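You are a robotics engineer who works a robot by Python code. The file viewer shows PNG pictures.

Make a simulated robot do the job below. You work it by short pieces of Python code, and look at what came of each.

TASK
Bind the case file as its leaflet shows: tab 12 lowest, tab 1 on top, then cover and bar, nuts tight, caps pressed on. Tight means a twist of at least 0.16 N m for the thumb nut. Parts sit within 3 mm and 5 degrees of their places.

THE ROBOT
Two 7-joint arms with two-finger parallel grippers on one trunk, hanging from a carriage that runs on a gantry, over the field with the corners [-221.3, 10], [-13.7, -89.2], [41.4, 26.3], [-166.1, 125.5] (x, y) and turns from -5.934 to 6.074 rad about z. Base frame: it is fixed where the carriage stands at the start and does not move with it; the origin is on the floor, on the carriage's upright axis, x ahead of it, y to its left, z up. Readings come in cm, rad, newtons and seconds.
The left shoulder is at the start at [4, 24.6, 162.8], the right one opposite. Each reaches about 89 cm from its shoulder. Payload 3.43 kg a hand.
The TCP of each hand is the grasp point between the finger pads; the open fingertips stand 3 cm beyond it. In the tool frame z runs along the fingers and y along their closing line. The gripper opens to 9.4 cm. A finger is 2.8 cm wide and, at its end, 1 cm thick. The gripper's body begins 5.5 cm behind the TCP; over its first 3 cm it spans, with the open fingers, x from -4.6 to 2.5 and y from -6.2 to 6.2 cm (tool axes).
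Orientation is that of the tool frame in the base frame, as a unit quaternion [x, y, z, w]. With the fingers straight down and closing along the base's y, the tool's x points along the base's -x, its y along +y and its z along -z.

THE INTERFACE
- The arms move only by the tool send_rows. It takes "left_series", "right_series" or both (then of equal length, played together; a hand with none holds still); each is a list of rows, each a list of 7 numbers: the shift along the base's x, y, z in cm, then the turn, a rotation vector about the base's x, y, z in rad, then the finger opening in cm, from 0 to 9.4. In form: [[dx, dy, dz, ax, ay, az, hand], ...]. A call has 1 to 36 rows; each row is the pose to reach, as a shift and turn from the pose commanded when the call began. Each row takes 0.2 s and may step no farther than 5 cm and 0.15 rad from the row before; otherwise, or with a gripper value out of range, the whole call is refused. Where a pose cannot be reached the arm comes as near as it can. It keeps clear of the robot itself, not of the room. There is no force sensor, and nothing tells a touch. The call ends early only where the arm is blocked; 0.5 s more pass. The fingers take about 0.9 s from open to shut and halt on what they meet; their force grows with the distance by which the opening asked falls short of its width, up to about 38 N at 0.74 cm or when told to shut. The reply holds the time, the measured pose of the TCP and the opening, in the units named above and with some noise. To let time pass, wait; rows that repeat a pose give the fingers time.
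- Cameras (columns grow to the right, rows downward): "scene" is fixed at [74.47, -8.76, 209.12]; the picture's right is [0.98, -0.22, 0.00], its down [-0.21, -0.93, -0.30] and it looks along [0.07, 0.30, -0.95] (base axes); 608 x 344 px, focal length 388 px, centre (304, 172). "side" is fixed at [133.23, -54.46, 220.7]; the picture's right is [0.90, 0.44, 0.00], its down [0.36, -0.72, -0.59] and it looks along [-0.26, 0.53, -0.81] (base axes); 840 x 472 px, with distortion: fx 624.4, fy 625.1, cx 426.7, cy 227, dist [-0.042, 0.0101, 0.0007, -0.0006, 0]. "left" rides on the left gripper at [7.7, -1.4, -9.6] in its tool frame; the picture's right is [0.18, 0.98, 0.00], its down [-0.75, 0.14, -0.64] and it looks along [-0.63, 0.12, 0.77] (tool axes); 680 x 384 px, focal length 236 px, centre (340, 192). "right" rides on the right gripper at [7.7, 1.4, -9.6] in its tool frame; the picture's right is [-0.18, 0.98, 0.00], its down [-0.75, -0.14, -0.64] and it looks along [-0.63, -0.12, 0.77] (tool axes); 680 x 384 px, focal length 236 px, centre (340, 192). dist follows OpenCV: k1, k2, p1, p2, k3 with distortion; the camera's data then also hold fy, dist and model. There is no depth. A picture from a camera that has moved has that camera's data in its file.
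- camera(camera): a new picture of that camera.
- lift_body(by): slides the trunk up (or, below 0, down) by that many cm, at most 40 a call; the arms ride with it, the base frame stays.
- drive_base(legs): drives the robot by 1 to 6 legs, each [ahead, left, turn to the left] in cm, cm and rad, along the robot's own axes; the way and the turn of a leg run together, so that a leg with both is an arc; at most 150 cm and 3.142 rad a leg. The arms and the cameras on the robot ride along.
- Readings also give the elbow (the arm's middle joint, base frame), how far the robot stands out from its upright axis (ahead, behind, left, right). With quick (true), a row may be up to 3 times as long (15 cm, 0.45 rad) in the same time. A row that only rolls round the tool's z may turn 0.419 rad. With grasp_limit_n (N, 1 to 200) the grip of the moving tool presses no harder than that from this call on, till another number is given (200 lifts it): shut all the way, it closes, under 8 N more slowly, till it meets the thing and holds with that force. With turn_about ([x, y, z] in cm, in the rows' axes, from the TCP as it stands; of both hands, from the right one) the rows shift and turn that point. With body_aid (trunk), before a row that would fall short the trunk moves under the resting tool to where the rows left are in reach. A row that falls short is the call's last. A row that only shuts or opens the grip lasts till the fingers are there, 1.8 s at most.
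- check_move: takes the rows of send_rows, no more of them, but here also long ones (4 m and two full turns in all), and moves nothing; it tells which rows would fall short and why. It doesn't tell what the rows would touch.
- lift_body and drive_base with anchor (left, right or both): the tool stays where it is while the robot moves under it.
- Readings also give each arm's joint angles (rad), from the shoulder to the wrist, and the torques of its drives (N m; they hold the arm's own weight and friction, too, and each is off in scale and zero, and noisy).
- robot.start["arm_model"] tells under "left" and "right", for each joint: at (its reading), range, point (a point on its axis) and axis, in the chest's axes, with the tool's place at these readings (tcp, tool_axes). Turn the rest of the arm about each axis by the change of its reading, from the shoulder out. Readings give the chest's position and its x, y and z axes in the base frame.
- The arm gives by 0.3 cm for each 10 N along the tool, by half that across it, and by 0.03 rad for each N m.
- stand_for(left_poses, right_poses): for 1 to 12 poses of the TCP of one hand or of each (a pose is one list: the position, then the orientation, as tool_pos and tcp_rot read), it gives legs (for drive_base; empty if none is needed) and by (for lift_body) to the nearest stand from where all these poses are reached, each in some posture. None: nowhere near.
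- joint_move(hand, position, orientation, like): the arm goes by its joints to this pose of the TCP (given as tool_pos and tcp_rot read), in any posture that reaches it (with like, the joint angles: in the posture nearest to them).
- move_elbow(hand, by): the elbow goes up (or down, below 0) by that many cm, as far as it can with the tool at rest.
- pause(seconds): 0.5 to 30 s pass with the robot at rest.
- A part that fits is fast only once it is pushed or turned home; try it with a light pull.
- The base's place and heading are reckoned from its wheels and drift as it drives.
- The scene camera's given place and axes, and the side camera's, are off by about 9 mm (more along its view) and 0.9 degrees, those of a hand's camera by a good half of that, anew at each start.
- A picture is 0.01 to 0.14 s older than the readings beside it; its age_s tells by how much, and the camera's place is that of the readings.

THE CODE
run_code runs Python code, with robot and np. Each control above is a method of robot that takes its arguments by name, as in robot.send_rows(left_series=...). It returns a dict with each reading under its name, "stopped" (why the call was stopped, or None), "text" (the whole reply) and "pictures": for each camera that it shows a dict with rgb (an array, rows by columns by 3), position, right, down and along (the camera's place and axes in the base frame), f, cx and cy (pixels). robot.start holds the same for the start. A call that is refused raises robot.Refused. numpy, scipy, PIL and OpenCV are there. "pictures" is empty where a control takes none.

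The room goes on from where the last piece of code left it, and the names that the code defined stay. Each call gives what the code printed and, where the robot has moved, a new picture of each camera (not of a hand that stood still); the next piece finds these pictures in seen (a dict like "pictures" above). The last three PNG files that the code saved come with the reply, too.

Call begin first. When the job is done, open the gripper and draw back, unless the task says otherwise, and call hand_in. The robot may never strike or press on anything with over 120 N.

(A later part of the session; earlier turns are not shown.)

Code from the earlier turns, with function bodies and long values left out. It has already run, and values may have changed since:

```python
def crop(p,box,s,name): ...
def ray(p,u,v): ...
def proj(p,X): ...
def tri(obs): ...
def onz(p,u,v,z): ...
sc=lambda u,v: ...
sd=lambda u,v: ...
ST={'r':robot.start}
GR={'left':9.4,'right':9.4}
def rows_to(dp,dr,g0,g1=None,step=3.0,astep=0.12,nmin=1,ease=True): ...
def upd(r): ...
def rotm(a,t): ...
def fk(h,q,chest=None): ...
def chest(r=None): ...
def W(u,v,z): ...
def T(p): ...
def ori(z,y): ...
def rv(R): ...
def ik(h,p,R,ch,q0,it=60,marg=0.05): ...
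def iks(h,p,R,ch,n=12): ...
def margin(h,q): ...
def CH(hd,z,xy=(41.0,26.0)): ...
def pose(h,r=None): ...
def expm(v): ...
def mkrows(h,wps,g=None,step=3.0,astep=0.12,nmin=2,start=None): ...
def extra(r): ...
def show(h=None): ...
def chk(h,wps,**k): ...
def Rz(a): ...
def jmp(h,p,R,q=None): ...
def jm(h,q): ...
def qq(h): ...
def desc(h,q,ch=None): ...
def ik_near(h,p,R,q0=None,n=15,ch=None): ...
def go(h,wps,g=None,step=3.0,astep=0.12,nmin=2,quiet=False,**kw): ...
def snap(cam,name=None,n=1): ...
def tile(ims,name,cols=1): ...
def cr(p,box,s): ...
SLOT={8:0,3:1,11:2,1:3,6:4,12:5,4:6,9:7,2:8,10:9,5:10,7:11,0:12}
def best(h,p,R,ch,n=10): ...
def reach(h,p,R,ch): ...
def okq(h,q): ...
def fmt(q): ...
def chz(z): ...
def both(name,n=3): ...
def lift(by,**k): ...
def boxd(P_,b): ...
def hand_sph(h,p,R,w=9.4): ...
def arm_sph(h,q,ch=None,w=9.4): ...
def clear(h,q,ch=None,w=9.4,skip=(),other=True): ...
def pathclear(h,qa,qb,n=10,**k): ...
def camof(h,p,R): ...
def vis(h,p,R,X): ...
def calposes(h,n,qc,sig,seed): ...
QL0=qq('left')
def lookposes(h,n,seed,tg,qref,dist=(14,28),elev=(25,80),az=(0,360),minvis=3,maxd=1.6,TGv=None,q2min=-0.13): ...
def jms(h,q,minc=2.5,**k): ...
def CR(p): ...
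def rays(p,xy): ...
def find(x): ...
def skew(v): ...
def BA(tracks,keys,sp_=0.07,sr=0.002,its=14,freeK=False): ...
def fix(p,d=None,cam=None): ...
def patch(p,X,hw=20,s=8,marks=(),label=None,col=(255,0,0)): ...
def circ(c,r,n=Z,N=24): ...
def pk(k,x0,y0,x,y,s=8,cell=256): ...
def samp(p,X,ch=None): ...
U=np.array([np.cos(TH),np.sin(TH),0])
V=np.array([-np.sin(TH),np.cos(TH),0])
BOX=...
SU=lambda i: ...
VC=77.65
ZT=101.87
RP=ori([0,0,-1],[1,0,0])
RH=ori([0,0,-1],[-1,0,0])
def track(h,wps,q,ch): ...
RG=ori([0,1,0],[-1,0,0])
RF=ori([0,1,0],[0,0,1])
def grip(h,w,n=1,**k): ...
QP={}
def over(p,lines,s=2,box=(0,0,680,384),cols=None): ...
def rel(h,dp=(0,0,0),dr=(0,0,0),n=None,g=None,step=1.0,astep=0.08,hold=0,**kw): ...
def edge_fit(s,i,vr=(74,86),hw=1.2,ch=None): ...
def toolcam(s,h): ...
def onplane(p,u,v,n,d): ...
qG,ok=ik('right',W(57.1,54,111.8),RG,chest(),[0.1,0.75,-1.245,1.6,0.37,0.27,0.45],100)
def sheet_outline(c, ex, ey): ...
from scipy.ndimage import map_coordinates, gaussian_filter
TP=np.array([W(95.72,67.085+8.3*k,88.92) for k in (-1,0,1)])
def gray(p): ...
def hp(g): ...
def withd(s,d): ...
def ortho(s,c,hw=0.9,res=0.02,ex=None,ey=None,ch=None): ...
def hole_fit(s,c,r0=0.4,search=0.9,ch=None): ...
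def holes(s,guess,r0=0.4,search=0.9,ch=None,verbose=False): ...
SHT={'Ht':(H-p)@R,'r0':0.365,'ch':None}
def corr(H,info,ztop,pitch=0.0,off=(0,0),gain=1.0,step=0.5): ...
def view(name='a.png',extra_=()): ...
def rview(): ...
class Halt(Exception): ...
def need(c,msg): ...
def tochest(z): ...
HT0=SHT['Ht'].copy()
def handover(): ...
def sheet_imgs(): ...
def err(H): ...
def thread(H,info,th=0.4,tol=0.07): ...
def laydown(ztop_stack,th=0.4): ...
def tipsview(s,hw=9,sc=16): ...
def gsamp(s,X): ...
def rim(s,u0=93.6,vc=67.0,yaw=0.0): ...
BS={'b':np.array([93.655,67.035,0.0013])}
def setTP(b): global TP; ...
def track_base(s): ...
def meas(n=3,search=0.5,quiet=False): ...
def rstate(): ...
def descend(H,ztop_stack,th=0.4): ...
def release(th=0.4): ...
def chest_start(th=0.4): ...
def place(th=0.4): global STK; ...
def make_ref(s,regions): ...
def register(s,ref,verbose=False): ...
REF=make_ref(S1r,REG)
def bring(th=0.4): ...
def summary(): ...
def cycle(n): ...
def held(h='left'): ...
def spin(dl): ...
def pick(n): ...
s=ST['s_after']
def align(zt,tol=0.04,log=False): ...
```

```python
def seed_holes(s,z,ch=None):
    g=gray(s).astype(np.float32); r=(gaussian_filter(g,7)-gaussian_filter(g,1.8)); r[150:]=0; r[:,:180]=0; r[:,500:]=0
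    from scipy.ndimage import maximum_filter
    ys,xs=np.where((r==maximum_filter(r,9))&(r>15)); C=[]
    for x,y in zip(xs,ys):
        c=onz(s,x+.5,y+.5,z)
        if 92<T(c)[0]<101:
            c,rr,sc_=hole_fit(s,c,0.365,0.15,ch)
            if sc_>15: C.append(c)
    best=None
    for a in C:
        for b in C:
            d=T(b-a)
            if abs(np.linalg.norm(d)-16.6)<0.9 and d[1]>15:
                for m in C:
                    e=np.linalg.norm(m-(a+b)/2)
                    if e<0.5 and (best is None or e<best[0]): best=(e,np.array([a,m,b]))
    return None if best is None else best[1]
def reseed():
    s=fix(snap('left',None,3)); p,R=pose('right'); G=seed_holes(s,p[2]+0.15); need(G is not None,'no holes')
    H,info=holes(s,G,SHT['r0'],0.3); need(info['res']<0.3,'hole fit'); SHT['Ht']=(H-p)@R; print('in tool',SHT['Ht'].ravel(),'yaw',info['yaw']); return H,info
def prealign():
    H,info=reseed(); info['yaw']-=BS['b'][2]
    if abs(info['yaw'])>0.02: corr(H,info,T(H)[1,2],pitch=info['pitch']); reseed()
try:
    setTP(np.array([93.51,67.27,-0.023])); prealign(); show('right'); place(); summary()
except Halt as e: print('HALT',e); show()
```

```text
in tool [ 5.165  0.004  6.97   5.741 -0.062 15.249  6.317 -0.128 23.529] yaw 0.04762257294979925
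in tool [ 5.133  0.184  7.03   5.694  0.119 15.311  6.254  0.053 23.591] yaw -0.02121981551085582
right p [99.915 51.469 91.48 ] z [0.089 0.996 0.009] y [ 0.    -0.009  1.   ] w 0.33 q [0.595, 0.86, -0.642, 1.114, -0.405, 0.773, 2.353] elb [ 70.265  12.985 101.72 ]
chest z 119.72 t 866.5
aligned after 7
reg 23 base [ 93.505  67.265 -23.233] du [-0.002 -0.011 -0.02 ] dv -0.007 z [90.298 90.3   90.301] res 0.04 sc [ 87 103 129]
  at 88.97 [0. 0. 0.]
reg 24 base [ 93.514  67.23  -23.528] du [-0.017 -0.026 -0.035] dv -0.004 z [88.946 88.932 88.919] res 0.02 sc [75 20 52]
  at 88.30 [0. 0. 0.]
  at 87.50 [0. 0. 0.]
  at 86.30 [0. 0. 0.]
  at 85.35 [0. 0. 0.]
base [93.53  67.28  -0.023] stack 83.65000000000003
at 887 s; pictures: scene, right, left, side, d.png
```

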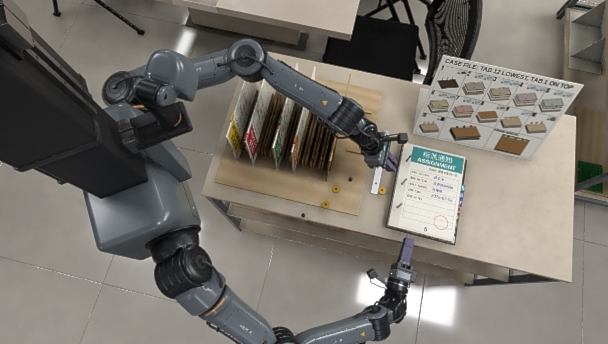

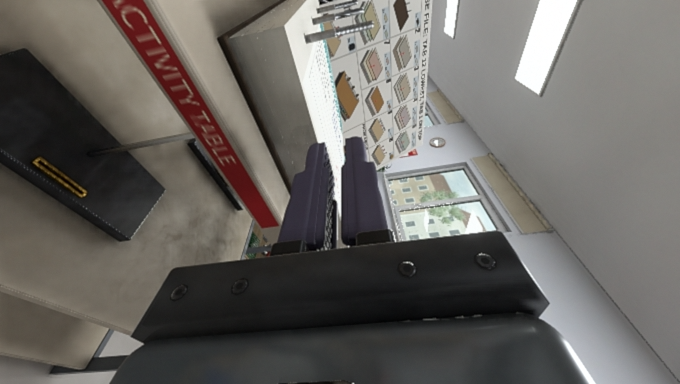

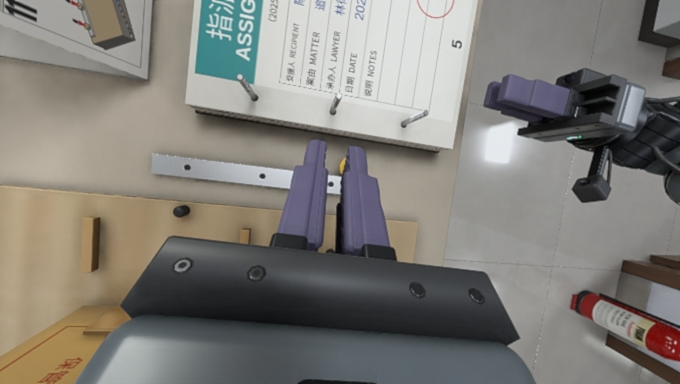

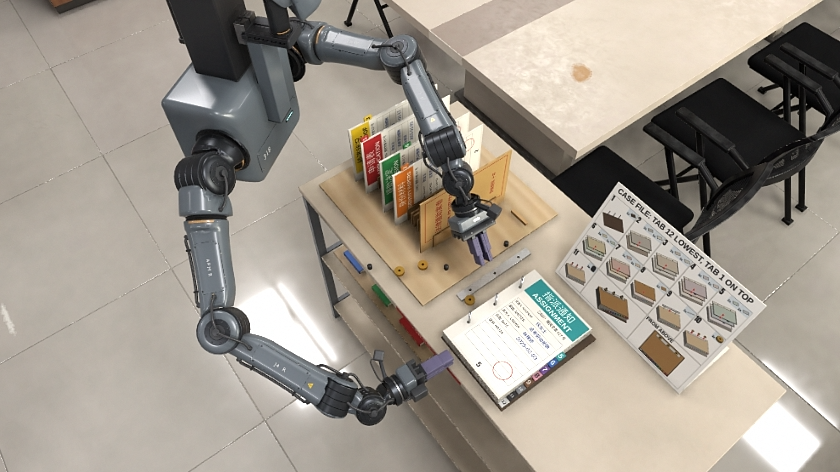

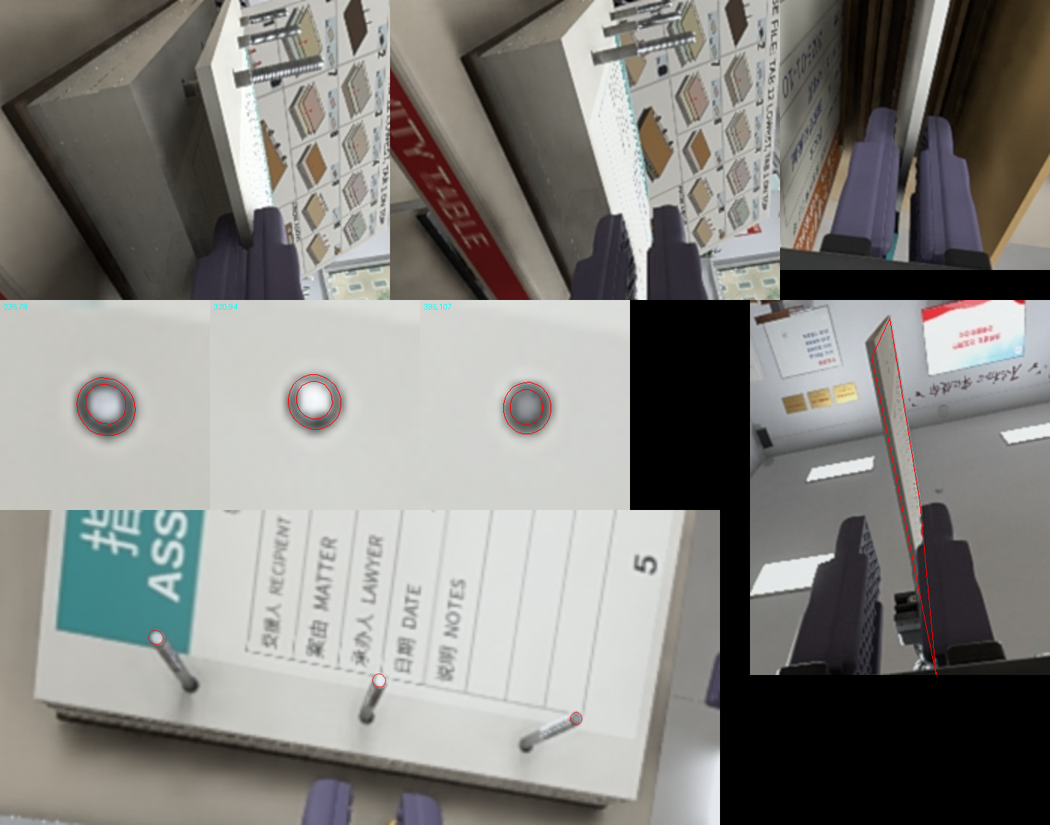

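```python
def handover(depth=2.38):
    BOX['held']=([56,61,105],[58,91,128])
    if GR['right']<1.7: grip('right',2.0)
    q,ok=ik('right',W(57,54,111.5),RG,chest(),qG,100); ok=ok and jms('right',q,w=2); del BOX['held']; need(ok,'right path')
    pl,Rl=pose('left'); c=pl+Rl@ST['sheetL']; tgt=c+(14.85+3-depth)*Rl[:,0]+14.8*Rl[:,2]
    s=fix(snap('right')); ST['im_ho']=over(s,[sheet_outline(c,Rl[:,0],Rl[:,2])],2,(240,0,440,250))
    p,R=pose('right'); d=T(tgt-p); print('handover d',d); need(abs(d[0])<0.8 and abs(d[2])<1,'handover offset')
    rel('right',[d[0],2,d[2]],n=4); rel('right',[0,d[1]-2,0],step=1); need(ST['ok'],'approach')
    w=grip('right',0); print('right grip',w)
    if w>0.6:
        grip('right',2.0); rel('right',[0,-0.5,0]); w=grip('right',0); print('regrip',w)
    need(0.1<w<0.5,'right grip width')
    grip('left',2.0)
    Ls=[[0,0,z,0,0,0,2.0] for z in (1.5,4,6.5,8,8)]; Rs=[[0,0,z,0,0,0,0.] for z in (0,0,0.7,1.5,2)]
    for t in np.linspace(0,1,13)[1:]:
        Ls.append([0,0,8,0,0,0,2.0]); Rs.append([0,0,2,*[float(x) for x in V*t*np.pi/2],0.])
    r=upd(robot.send_rows(left_series=Ls,right_series=Rs)); e=extra(r); need(not e and not r.get('stopped'),str(e)); held('right')
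def bring(th=0.4):
    cz=ST['r']['chest position'][2]; cs=chest_start(th); zr=cz-(cs-91.6)
    R=Rz(np.degrees(BS['b'][2]))@expm(U*0.005)@RF; p=TP[1]-R@HT0[1]; p[2]=zr
    go('right',[(W(80,52,120),RF),(p,R)],step=2.5); need(ST['ok'],'carry right')
    pm,Rm=pose('right'); rel('right',T(p-pm),T(rv(R@Rm.T)))
    BOX['held']=([93.5,52,zr-1],[117,82,zr+1]); grip('left',1.2)
    ok=jms('left',QL0,w=1.2); del BOX['held']; need(ok,'left look path')
    tochest(cs); held('right'); prealign()
cycle(4)
```

```text
edge (-0.03999999999999915, 0.4000000000000057, 9, 0.001666666666666321) [ 53.314  77.79  102.25 ]
centred by 0.21
grip 0.34 [ 53.488  77.984 102.35 ] [-0.006 -0.001 -1.   ]
left p [ 56.861  76.092 127.35 ] z [ 0.  0. -1.] y [-1.    -0.006  0.   ] w 0.34 q [1.854, 0.288, -2.243, 1.785, -0.944, 0.147, -2.313] elb [ 36.294  88.363 169.88 ]
chest z 162.53 t 915.9
handover d [-0.091  6.958  0.58 ]
right grip 0.35
in tool [ 4.535  0.159  7.016  4.565  0.088 15.315  4.596  0.017 23.615] yaw -0.015119323587987886
aligned after 6
reg 22 base [ 93.506  67.235 -23.211] du [-0.023 -0.011  0.   ] dv -0.016 z [90.4   90.397 90.394] res 0.07 sc [ 88  95 130]
  at 88.97 [ 0.    -0.001  0.   ]
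reg 25 base [ 93.512  67.28  -23.331] du [0.003 0.012 0.021] dv -0.018 z [88.975 88.956 88.938] res 0.02 sc [73 24 57]
  at 88.30 [0.001 0.    0.   ]
  at 87.50 [-0.  0.  0.]
  at 86.30 [-0.  0.  0.]
  at 85.75 [0. 0. 0.]
base [93.528 67.28  -0.024] stack 84.05000000000004
done 4
at 962 s; pictures: scene, right, side, d.png
```

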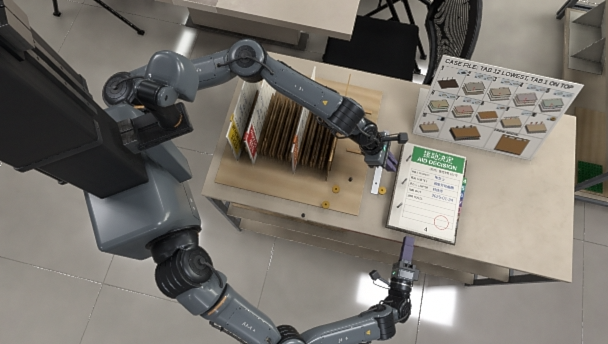

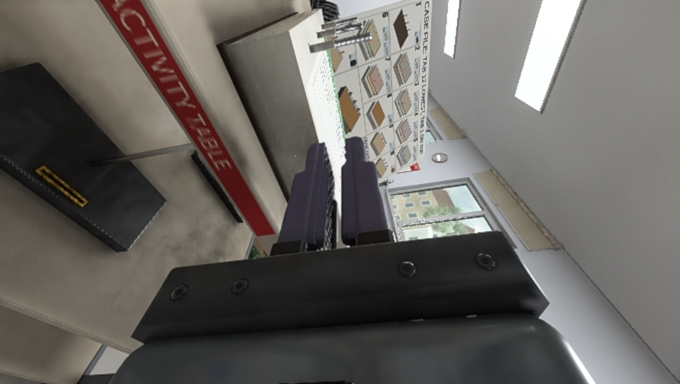

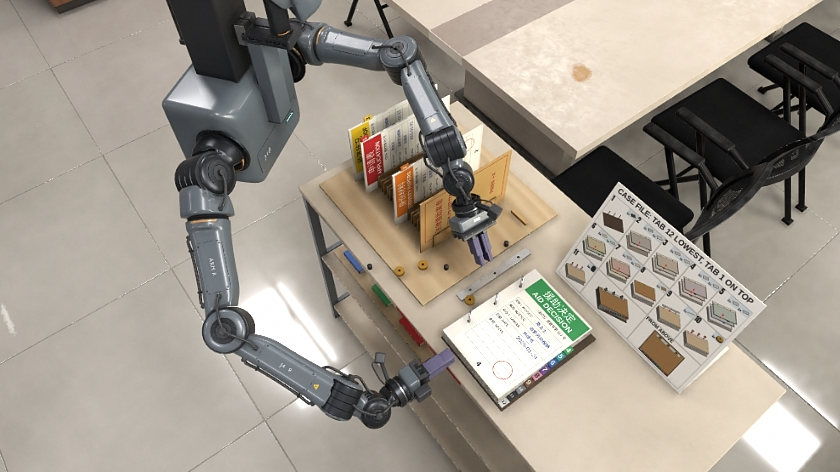

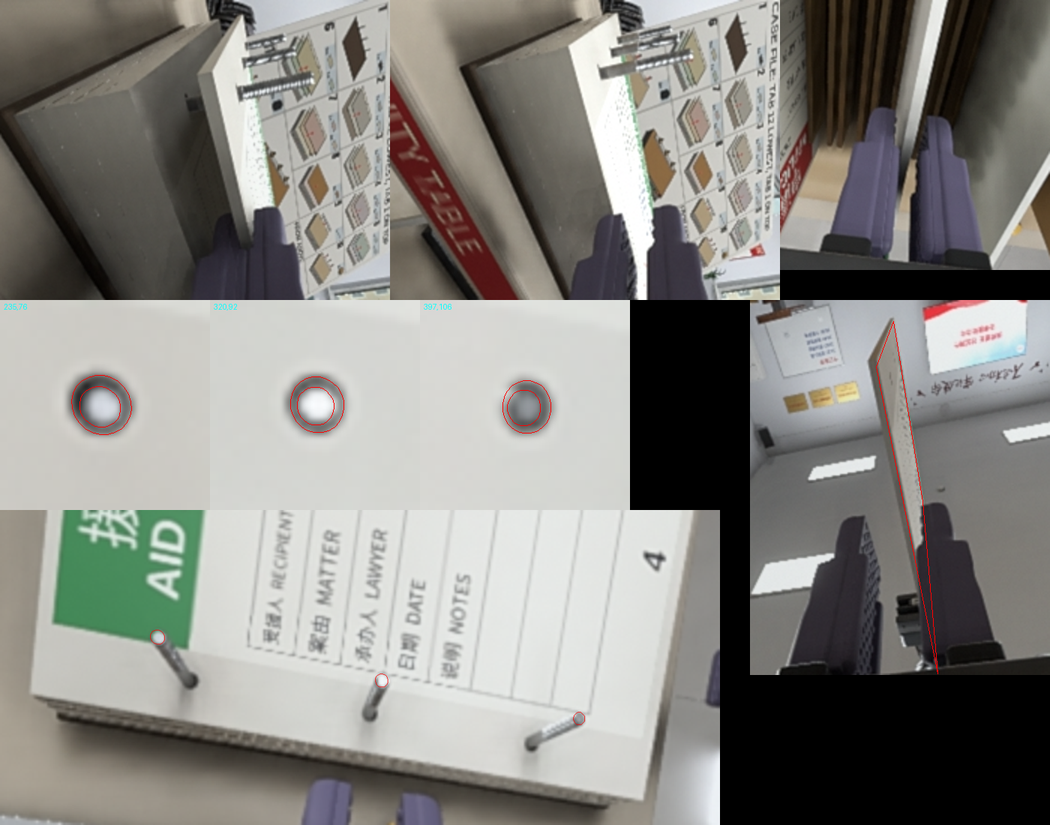

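```python
cycle(3)
```

```text
edge (-0.07000000000000028, 0.4000000000000057, 8, 0.004047619047618203) [ 39.49   77.645 102.51 ]
centred by -0.17
grip 0.33 [ 39.249  77.685 102.35 ] [ 0.003  0.001 -1.   ]
left p [ 56.89   75.961 127.16 ] z [ 0.001  0.002 -1.   ] y [-1.    -0.001 -0.001] w 0.33 q [1.864, 0.278, -2.262, 1.787, -0.923, 0.15, -2.311] elb [ 36.721  88.19  170.01 ]
chest z 162.39 t 992.2
handover d [-0.039  6.478  0.294]
right grip 0.37
in tool [ 4.372  0.137  7.166  4.366  0.05  15.465  4.361 -0.036 23.765] yaw -0.023925686983112593
aligned after 2
reg 22 base [ 93.504  67.24  -23.29 ] du [0.014 0.012 0.01 ] dv -0.011 z [90.359 90.325 90.29 ] res 0.03 sc [ 83  96 128]
  at 88.97 [0. 0. 0.]
reg 25 base [ 93.511  67.245 -23.42 ] du [-0.003 -0.007 -0.011] dv -0.028 z [88.997 88.956 88.914] res 0.03 sc [77 17 54]
  at 88.30 [0. 0. 0.]
  at 87.50 [0. 0. 0.]
  at 86.15 [0. 0. 0.]
base [93.529 67.275 -0.023] stack 84.45000000000005
done 3
at 1034 s; pictures: scene, right, side, d.png
```

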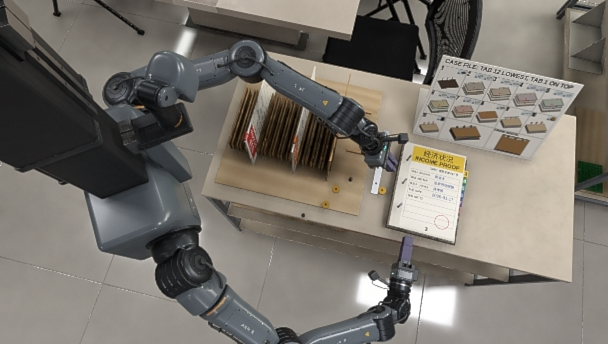

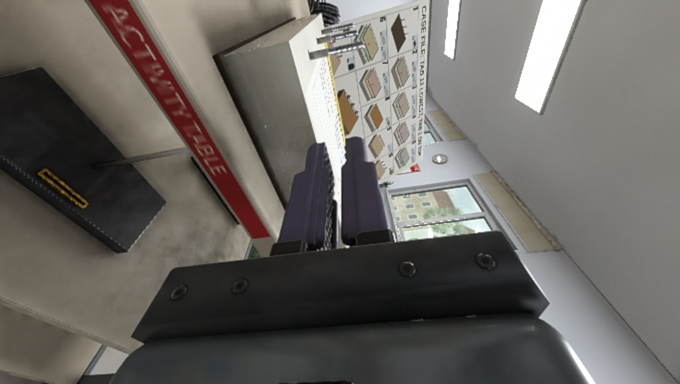

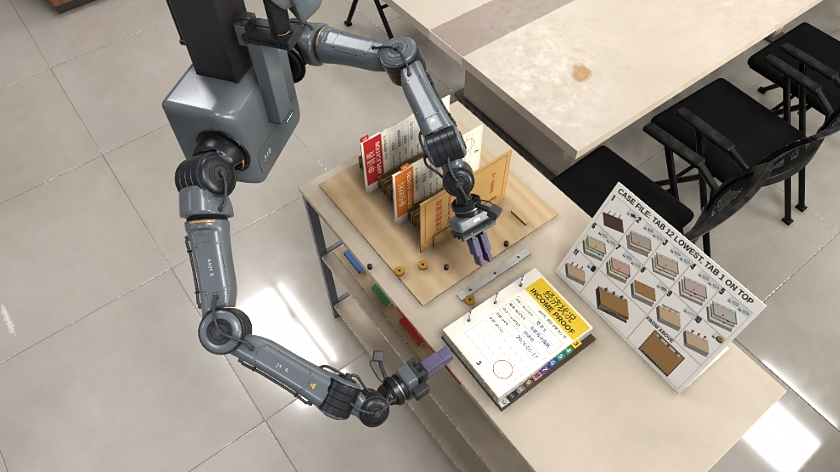

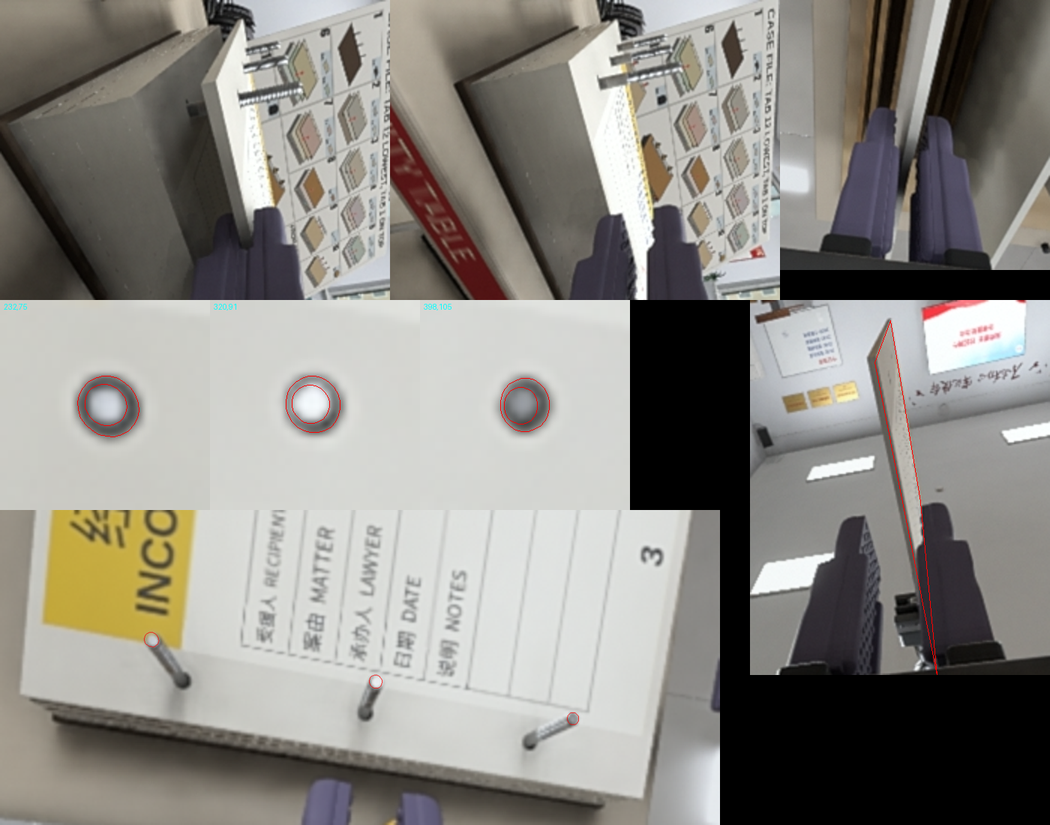

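```python
cycle(2)
```

```text
edge (0.01999999999999602, 0.3999999999999986, 8, 4.1586346430408635e-19) [ 59.159  77.476 102.31 ]
centred by 0.1
grip 0.35 [ 59.309  77.625 102.31 ] [-0.002 -0.006 -1.   ]
left p [ 56.975  75.969 127.18 ] z [-0.006  0.002 -1.   ] y [-1.    -0.003  0.006] w 0.35 q [1.864, 0.271, -2.26, 1.778, -0.929, 0.161, -2.307] elb [ 36.647  87.855 170.07 ]
chest z 162.49 t 1062.6
handover d [-0.004  6.515  0.341]
right grip 0.34
in tool [ 5.553  0.159  6.895  5.705  0.113 15.193  5.856  0.068 23.492] yaw -0.0019527765897320638
in tool [ 5.692  0.151  6.947  5.872  0.125 15.245  6.053  0.099 23.543] yaw -0.0187096104131507
aligned after 29
reg 22 base [ 93.509  67.285 -23.597] du [-0.02   0.003  0.025] dv 0.001 z [90.237 90.238 90.24 ] res 0.01 sc [ 95  87 120]
  at 88.97 [0. 0. 0.]
reg 25 base [ 93.522  67.28  -23.186] du [-0.001  0.014  0.028] dv -0.006 z [88.951 88.971 88.991] res 0.02 sc [75 18 60]
  at 88.30 [0. 0. 0.]
  at 87.50 [0. 0. 0.]
  at 86.55 [0. 0. 0.]
base [93.53  67.245 -0.023] stack 84.85000000000005
done 2
at 1141 s; pictures: scene, right, side, d.png
```

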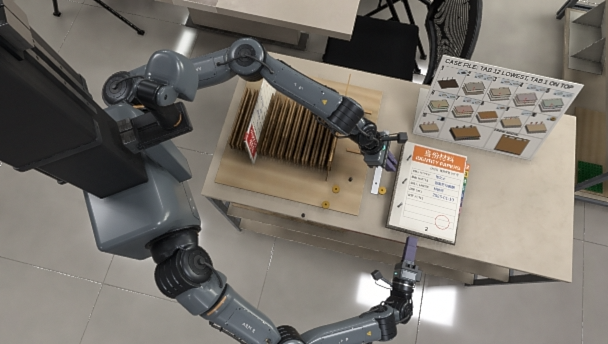

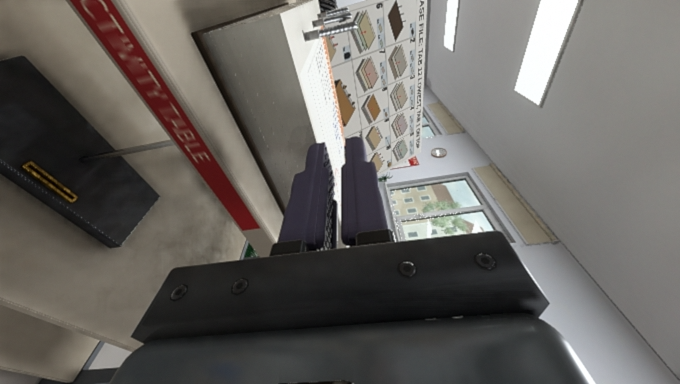

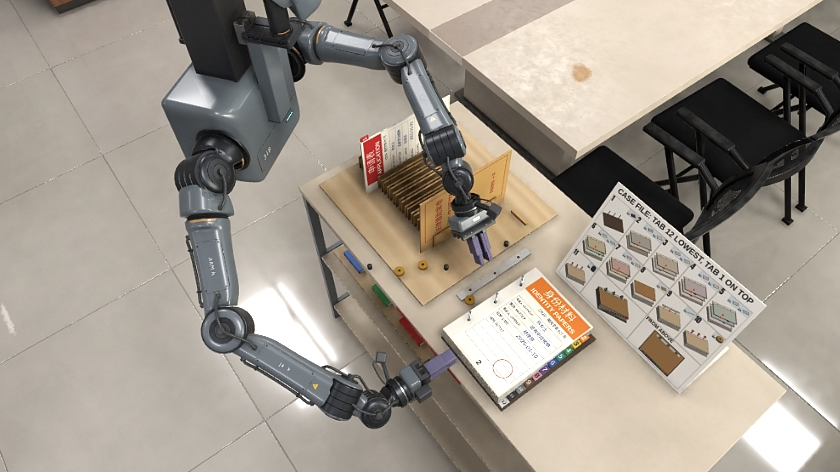

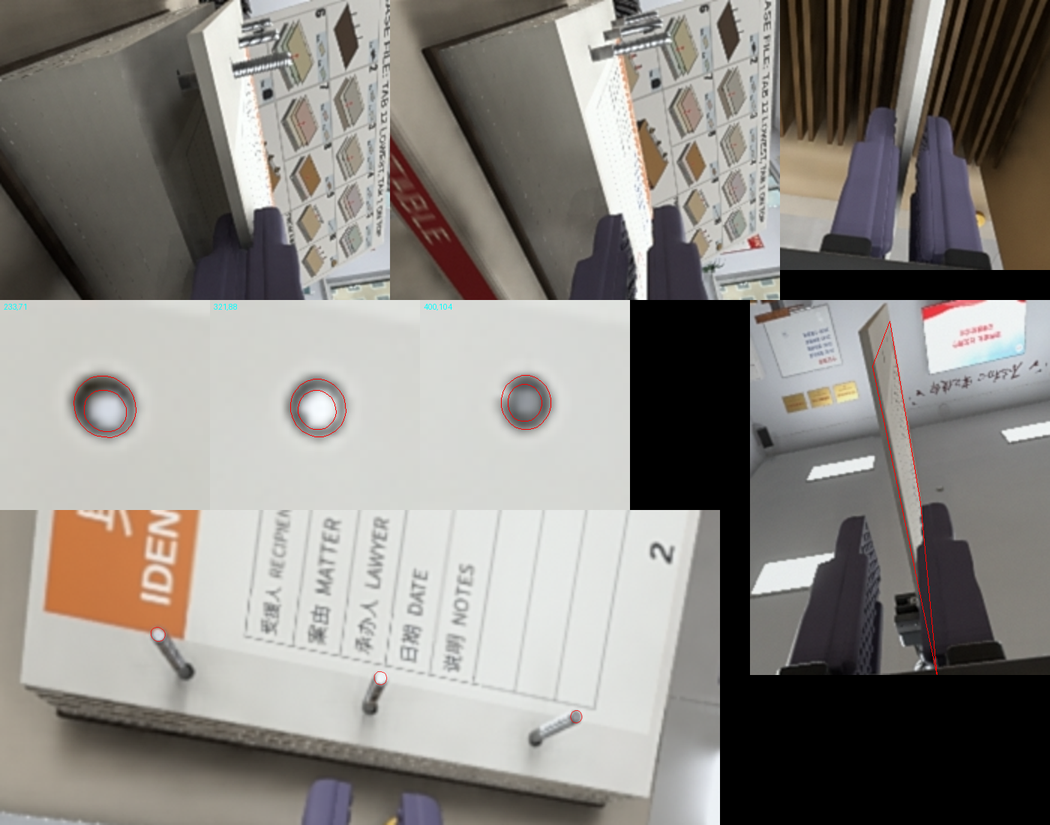

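```python
def held(h='left'): need(0.1<ST['r'][h+'_width']<(0.95 if h=='left' else 0.5),'lost')
def pick(n,zg=99.9):
    i=SLOT[n]; tochest(146.3 if i<10 else 143)
    q,ok=ik('left',W(SU(i),VC,109),RP,chest(),QP[i],100); need(ok,'ik')
    if abs(GR['left']-1.8)>0.01: grip('left',1.8)
    need(jms('left',q,w=1.8,minc=2.0),'left path')
    p,R=pose('left'); rel('left',np.array([SU(i),VC,106.5])-T(p),T(rv(RP@R.T))); need(ST['ok'],'move')
    p,R=pose('left'); d=np.array([SU(i)-0.03,VC,102.6])-T(p)
    rel('left',[d[0],d[1],-0.8],n=3); rel('left',[0,0,d[2]+0.8],step=0.7); need(ST['ok'],'descent')
    s=fix(snap('left',None,2)); p,R=pose('left'); e=edge_fit(s,i,vr=(74,90)) if n else None; print('edge',e,T(p))
    ST['im_pick']=over(s,[np.array([W(SU(i),76,ZT),W(SU(i),86,ZT)])],2.5,(240,0,440,200))
    du=SU(i)+(e[0] if e else -0.03)-T(p)[0]
    rel('left',[du,0,zg-T(p)[2]],step=0.6,hold=1); need(ST['ok'],'descent')
    w=grip('left',0); p,R=pose('left'); print('grip',w,T(p),T(R[:,2])); held()
    ST['sheetL']=R.T@(W(T(p)[0],VC,ZT)-p)
    for dz_ in (1,1.5,1.5,2):
        lift(dz_); held(); t=T(pose('left')[1][:,2]); need(np.abs(t[:2]).max()<0.03,'side load in slot')
    tochest(162.3); held(); zh=126.3-(ZT-zg)
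    rel('left',[0,1.5 if i<3 else 0,zh-T(pose('left')[0])[2]],step=1); need(ST['ok'],'lift2'); held()
    ho=W(57,76,zh)
    go('left',(ho,RP),step=2); need(ST['ok'],'carry'); held()
    go('left',[(ho,Rz(-90)@RP),(ho,Rz(-180)@RP)],astep=0.11); need(ST['ok'],'spin')
    p,R=pose('left'); rel('left',T(ho-p),T(rv(RH@R.T))); show('left'); held()
def handover(depth=2.3,up=11):
    BOX['held']=([56,61,105],[58,91,128])
    if GR['right']<1.7: grip('right',2.0)
    q,ok=ik('right',W(57,54,111.5),RG,chest(),qG,100); ok=ok and jms('right',q,w=2); del BOX['held']; need(ok,'right path')
    pl,Rl=pose('left'); c=pl+Rl@ST['sheetL']; tgt=c+(14.85+3-depth)*Rl[:,0]+14.8*Rl[:,2]
    s=fix(snap('right')); ST['im_ho']=over(s,[sheet_outline(c,Rl[:,0],Rl[:,2])],2,(240,0,440,250))
    p,R=pose('right'); d=T(tgt-p); print('handover d',d); need(abs(d[0])<0.8 and abs(d[2])<1,'handover offset')
    rel('right',[d[0],2,d[2]],n=4); rel('right',[0,d[1]-2,0],step=1); need(ST['ok'],'approach')
    w=grip('right',0); print('right grip',w)
    if w>0.6:
        grip('right',2.0); rel('right',[0,-0.5,0]); w=grip('right',0); print('regrip',w)
    need(0.1<w<0.5,'right grip width')
    grip('left',2.4)
    Ls=[[0,0,z*up/8,0,0,0,2.4] for z in (1.2,3.2,5.2,7,8,8)]; Rs=[[0,0,z,0,0,0,0.] for z in (0,0,0,0.7,1.5,2)]
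    for t in np.linspace(0,1,13)[1:]:
        Ls.append([0,0,up,0,0,0,2.4]); Rs.append([0,0,2,*[float(x) for x in V*t*np.pi/2],0.])
    r=upd(robot.send_rows(left_series=Ls,right_series=Rs)); e=extra(r); need(not e and not r.get('stopped'),str(e)); held('right')
cycle(1)
```

```text
edge (-0.030000000000001137, 0.4200000000000017, 9, 0.0013333333333330735) [ 45.102  77.54  102.64 ]
grip 0.81 [45.204 77.512 99.88 ] [-0.011  0.002 -1.   ]
left p [ 57.115  76.069 124.23 ] z [ 0.006  0.001 -1.   ] y [-1.     0.001 -0.006] w 0.35 q [1.787, 0.267, -2.262, 1.738, -0.915, 0.105, -2.339] elb [ 36.987  88.095 167.64 ]
chest z 162.62 t 1170.3
handover d [ 0.264  6.519 -0.16 ]
right grip 0.34
in tool [ 7.118  0.123  7.362  7.093  0.088 15.662  7.067  0.054 23.962] yaw -0.020209332590761853
rim doubtful [92.981 67.295 -0.023] 31.020000000000003
HALT rim
left p [ 87.683  67.892 100.92 ] z [ 0.583 -0.057 -0.811] y [-0.038 -0.998  0.043] w 1.23 q [1.791, -0.101, -1.836, 0.99, -0.869, 0.08, -1.018] elb [ 44.693  77.678 124.93 ]
right p [99.952 51.486 92.12 ] z [0.017 1.    0.011] y [-0.003 -0.011  1.   ] w 0.34 q [0.675, 0.89, -0.712, 1.096, -0.44, 0.841, 2.372] elb [ 71.231  12.77  101.89 ]
chest z 118.23 t 1199.0
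at 1199 s; pictures: scene, right, left, side
```

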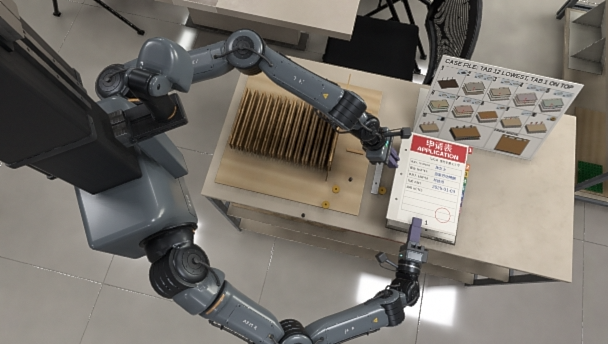

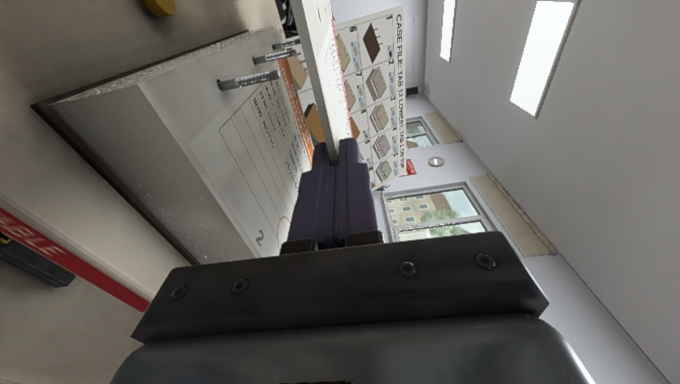

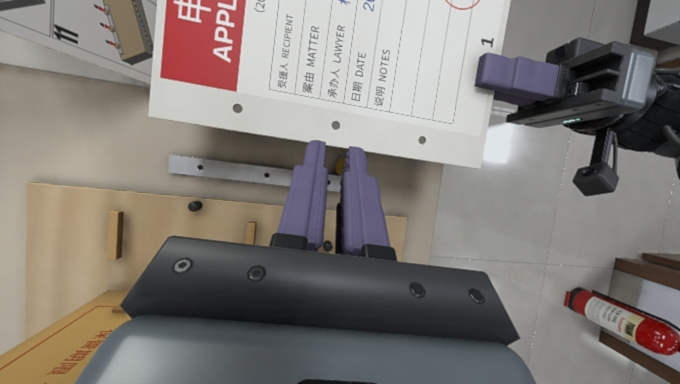

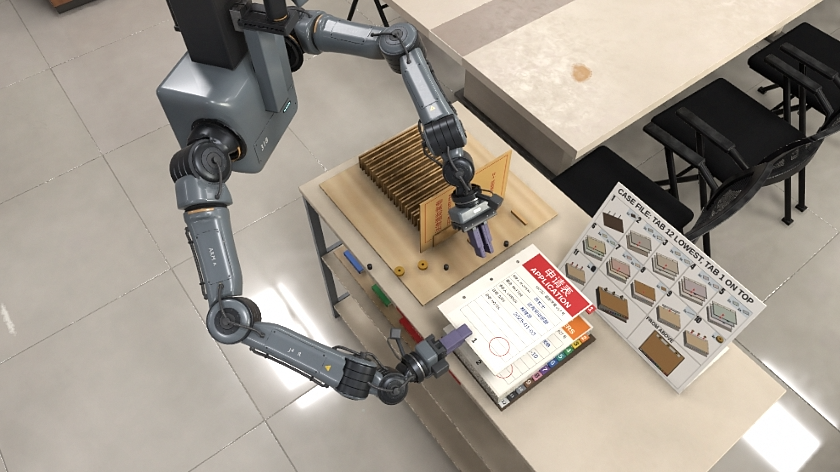

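```python
def prealign():
    H,info=reseed(); info['yaw']-=BS['b'][2]
    if abs(info['yaw'])>0.02 or err(H)>0.5: corr(H,info,T(H)[1,2],pitch=info['pitch']); reseed()
try:
    prealign(); show('right'); place(); summary()
except Halt as e: print('HALT',e); show()
```

```text
in tool [ 7.261  0.201  7.195  7.229  0.156 15.495  7.198  0.11  23.794] yaw -0.020908318618862498
in tool [ 7.11   0.17   7.255  7.087  0.122 15.555  7.065  0.074 23.855] yaw -0.030179089147878507
right p [102.382  51.548  92.21 ] z [0.027 1.    0.01 ] y [ 0.001 -0.01   1.   ] w 0.34 q [0.791, 0.845, -0.794, 0.934, -0.473, 0.908, 2.344] elb [ 72.507  15.461 102.88 ]
chest z 118.23 t 1201.6
aligned after 24
reg 23 base [ 93.507  67.275 -23.669] du [-0.062 -0.031  0.001] dv 0.036 z [90.281 90.271 90.261] res 0.09 sc [ 87  98 116]
  at 88.97 [-0.001 -0.003  0.   ]
reg 25 base [ 93.523  67.245 -23.12 ] du [0.016 0.027 0.038] dv 0.054 z [88.898 88.936 88.975] res 0.01 sc [78 27 68]
  at 88.30 [0. 0. 0.]
  at 87.50 [-0.001 -0.003  0.   ]
  at 86.95 [-0.001 -0.003  0.   ]
base [93.528 67.29  -0.023] stack 85.25000000000006
at 1243 s; pictures: scene, right, left, side, d.png
```

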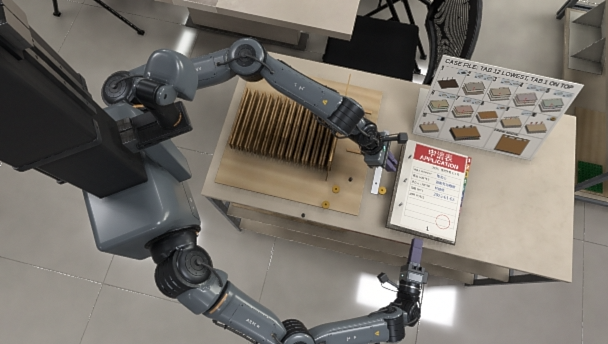

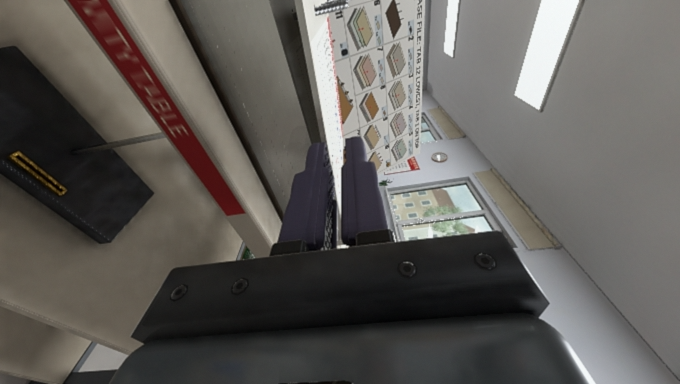

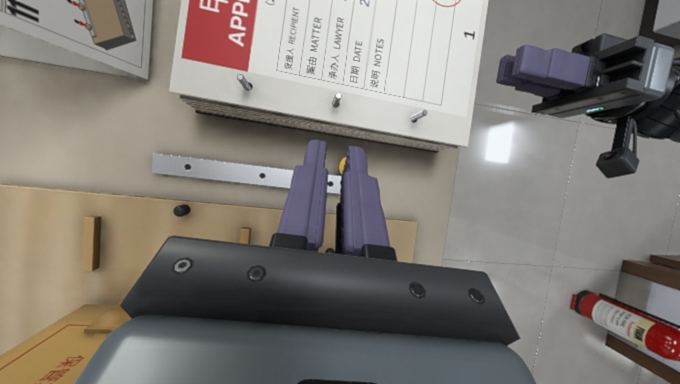

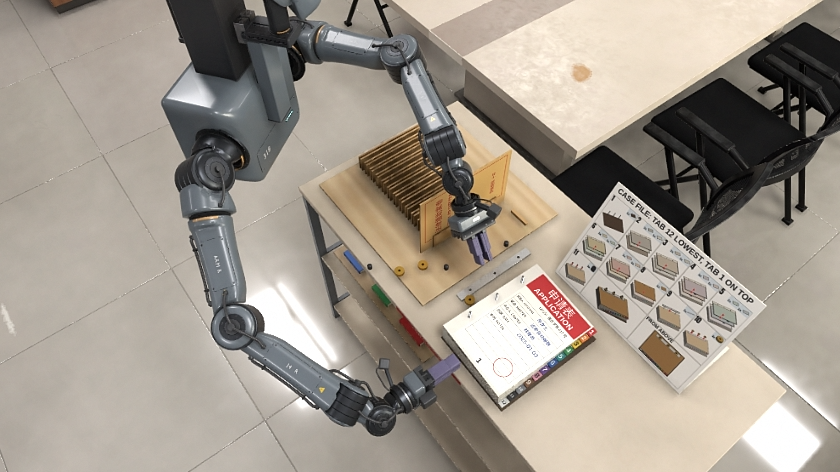

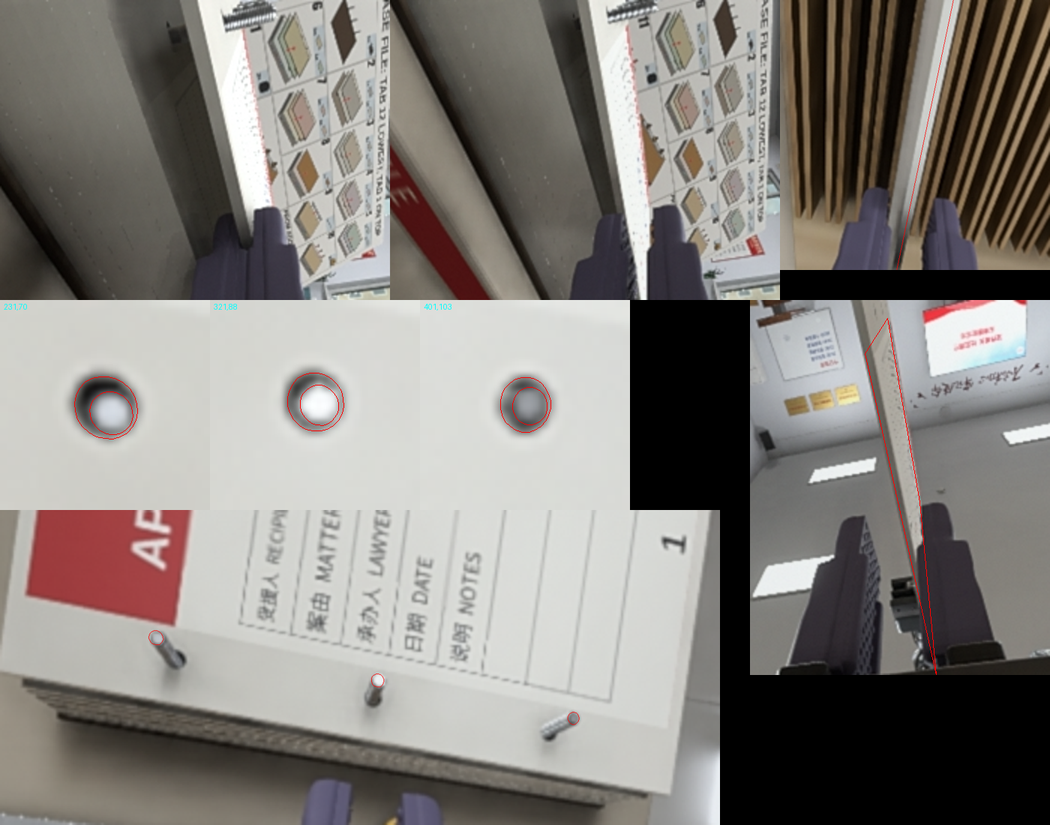

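```python
rel('right',[-4,-1.5,-0.8],step=1); sr=fix(snap('right',None,3)); cr(sr,(190,0,410,170),6).save('a.png')
s=register(fix(snap('left',None,4)),REF); cr(s,(150,40,490,170),4).save('b.png'); show('right')
```

```text
right p [98.134 44.68  86.04 ] z [0.025 1.    0.007] y [ 0.003 -0.007  1.   ] w 1.04 q [0.476, 0.977, -0.588, 1.152, -0.44, 0.92, 2.332] elb [68.927  8.635 98.32 ]
chest z 115.11 t 1245.5
at 1246 s; pictures: scene, right, side, a.png, b.png
```

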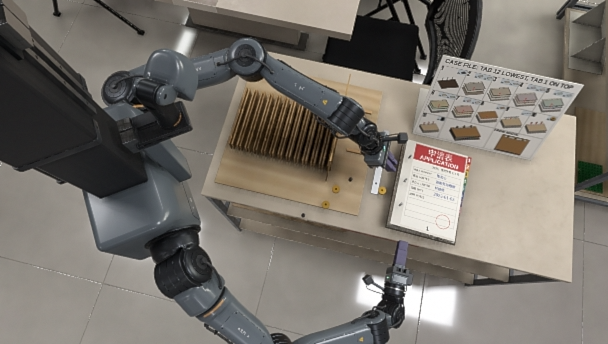

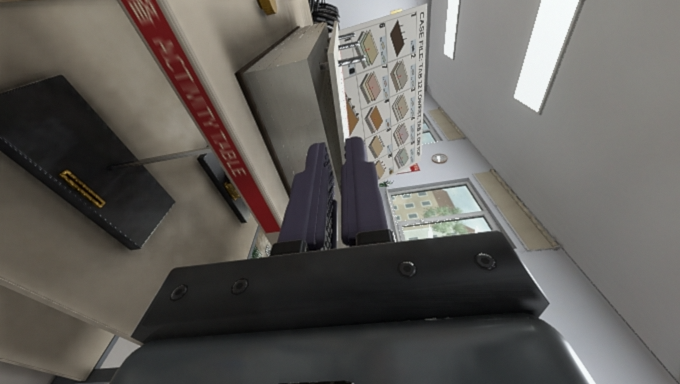

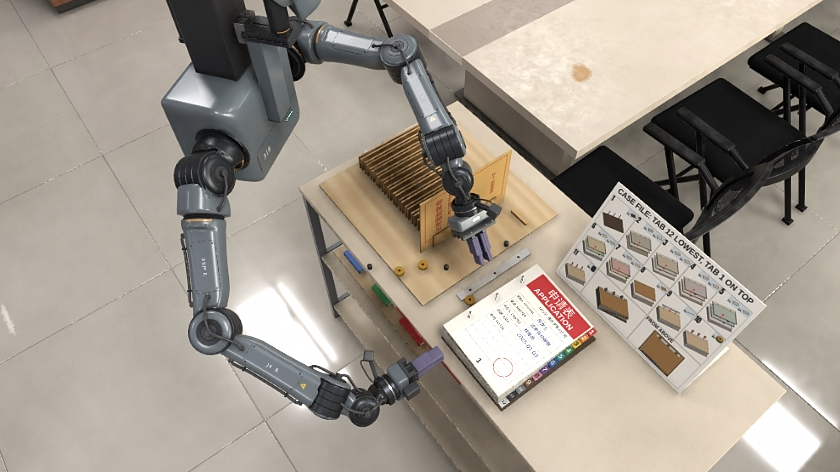

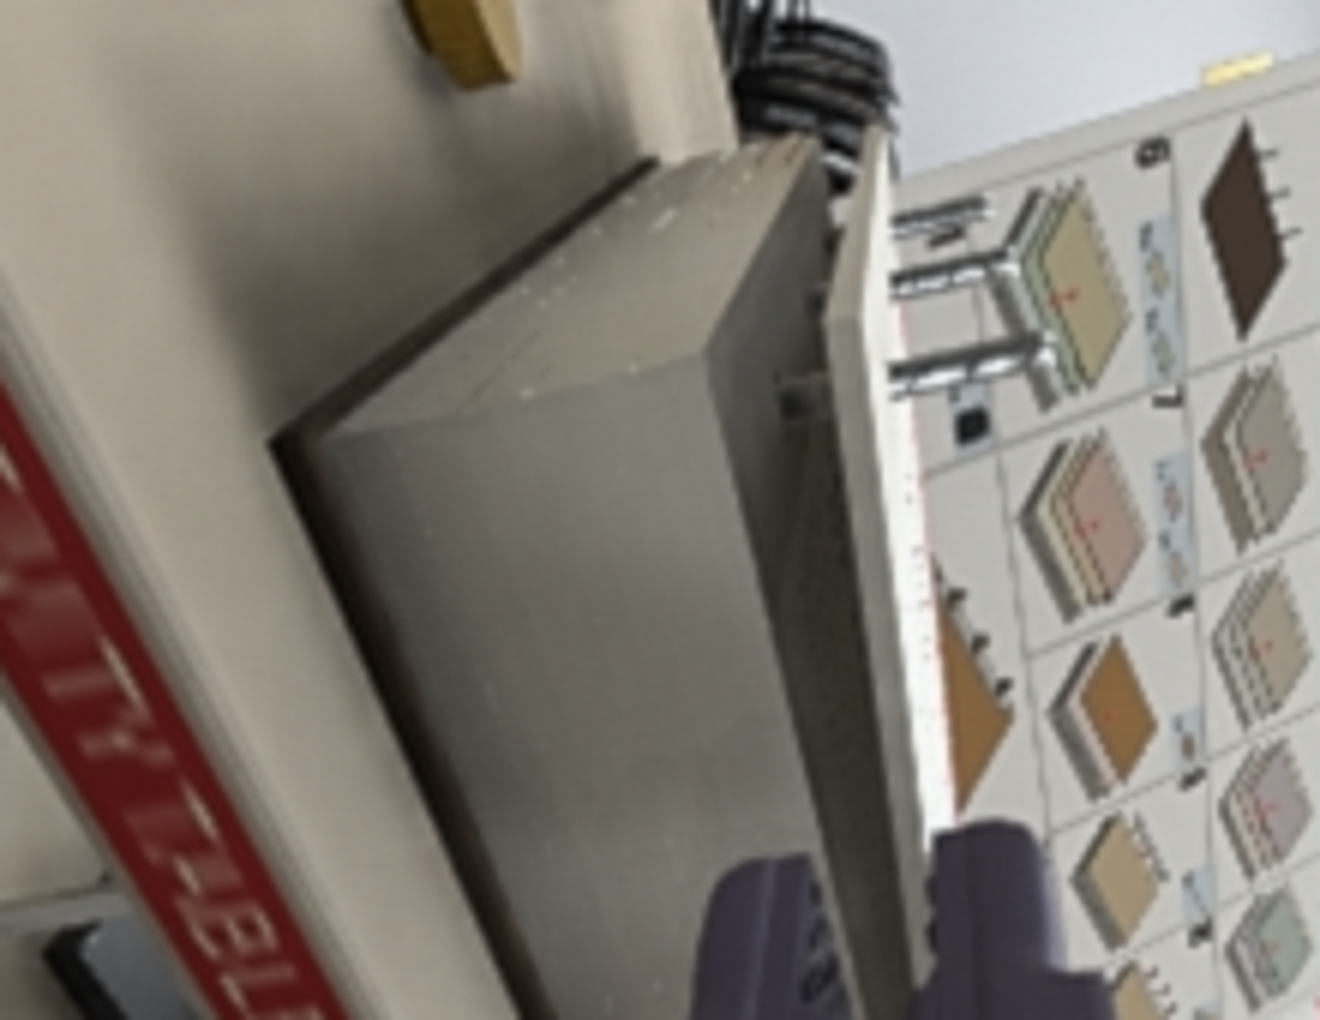

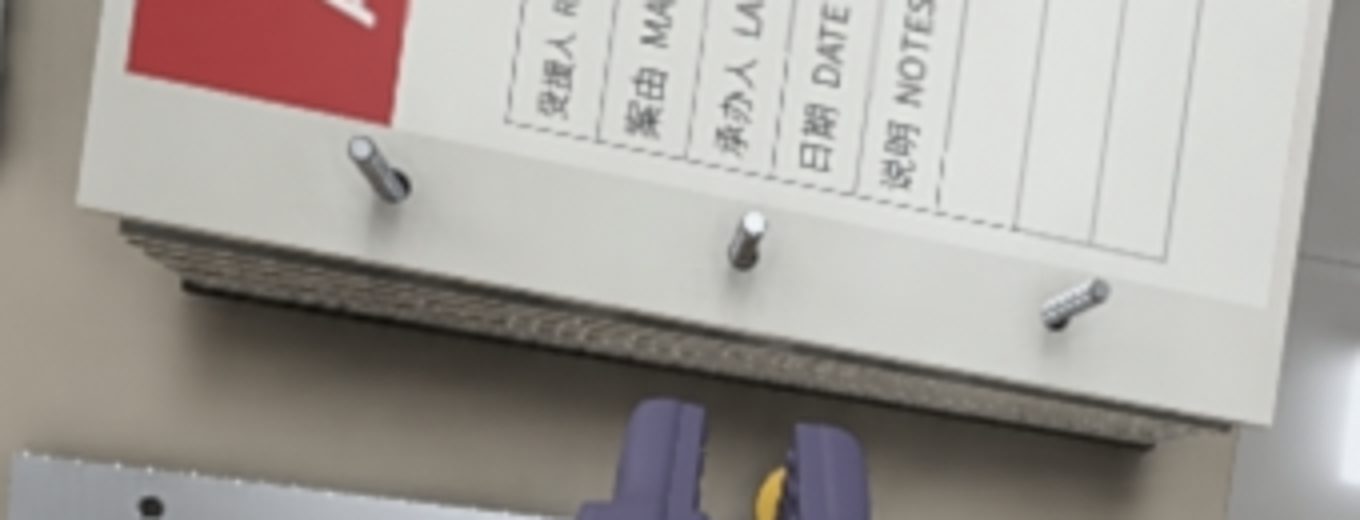

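```python
BOX['rack']=([35,62.5,0],[73,93,87]); BOX['cover']=([69.5,62.5,0],[71.5,93,102.2]); BOX['stack']=([93.3,52,0],[117,82.5,86.7])
a40=np.radians(40); RPR=ori([0,np.cos(a40),-np.sin(a40)],[0,0,1])
def press(v=67.2,ztop=85.25,u=97.9):
    grip('right',0)
    p,R=pose('right')
    w1=(p+W(0,0,8),R); w2=(W(u,v-1.67,ztop+2.69+5),RPR)
    q,ok=ik('right',*w2,chest(),qq('right'),100); print(ok,clear('right',q,w=0),pathclear('right',qq('right'),q,w=0,skip=('stack','posts')))
    t=chk('right',[w1,w2]); print(t); need(t.startswith('every'),'reach')
    go('right',[w1,w2],step=2); p,R=pose('right'); rel('right',T(w2[0]-p),T(rv(RPR@R.T))); show('right')
try: press()
except Halt as e: print('HALT',e)
s=register(fix(snap('left',None,2)),REF); cr(s,(150,0,490,170),4).save('b.png')
```

```text
True (1.4, 'posts') (2.0, 'table')
every row is in reach
right p [97.876 65.686 92.89 ] z [-0.007  0.762 -0.647] y [-0.002  0.647  0.762] w 0.0 q [1.262, 0.616, -1.002, 0.951, -1.077, 0.152, 2.396] elb [ 76.785  26.144 108.09 ]
chest z 115.11 t 1251.1
at 1252 s; pictures: scene, right, side, b.png
```

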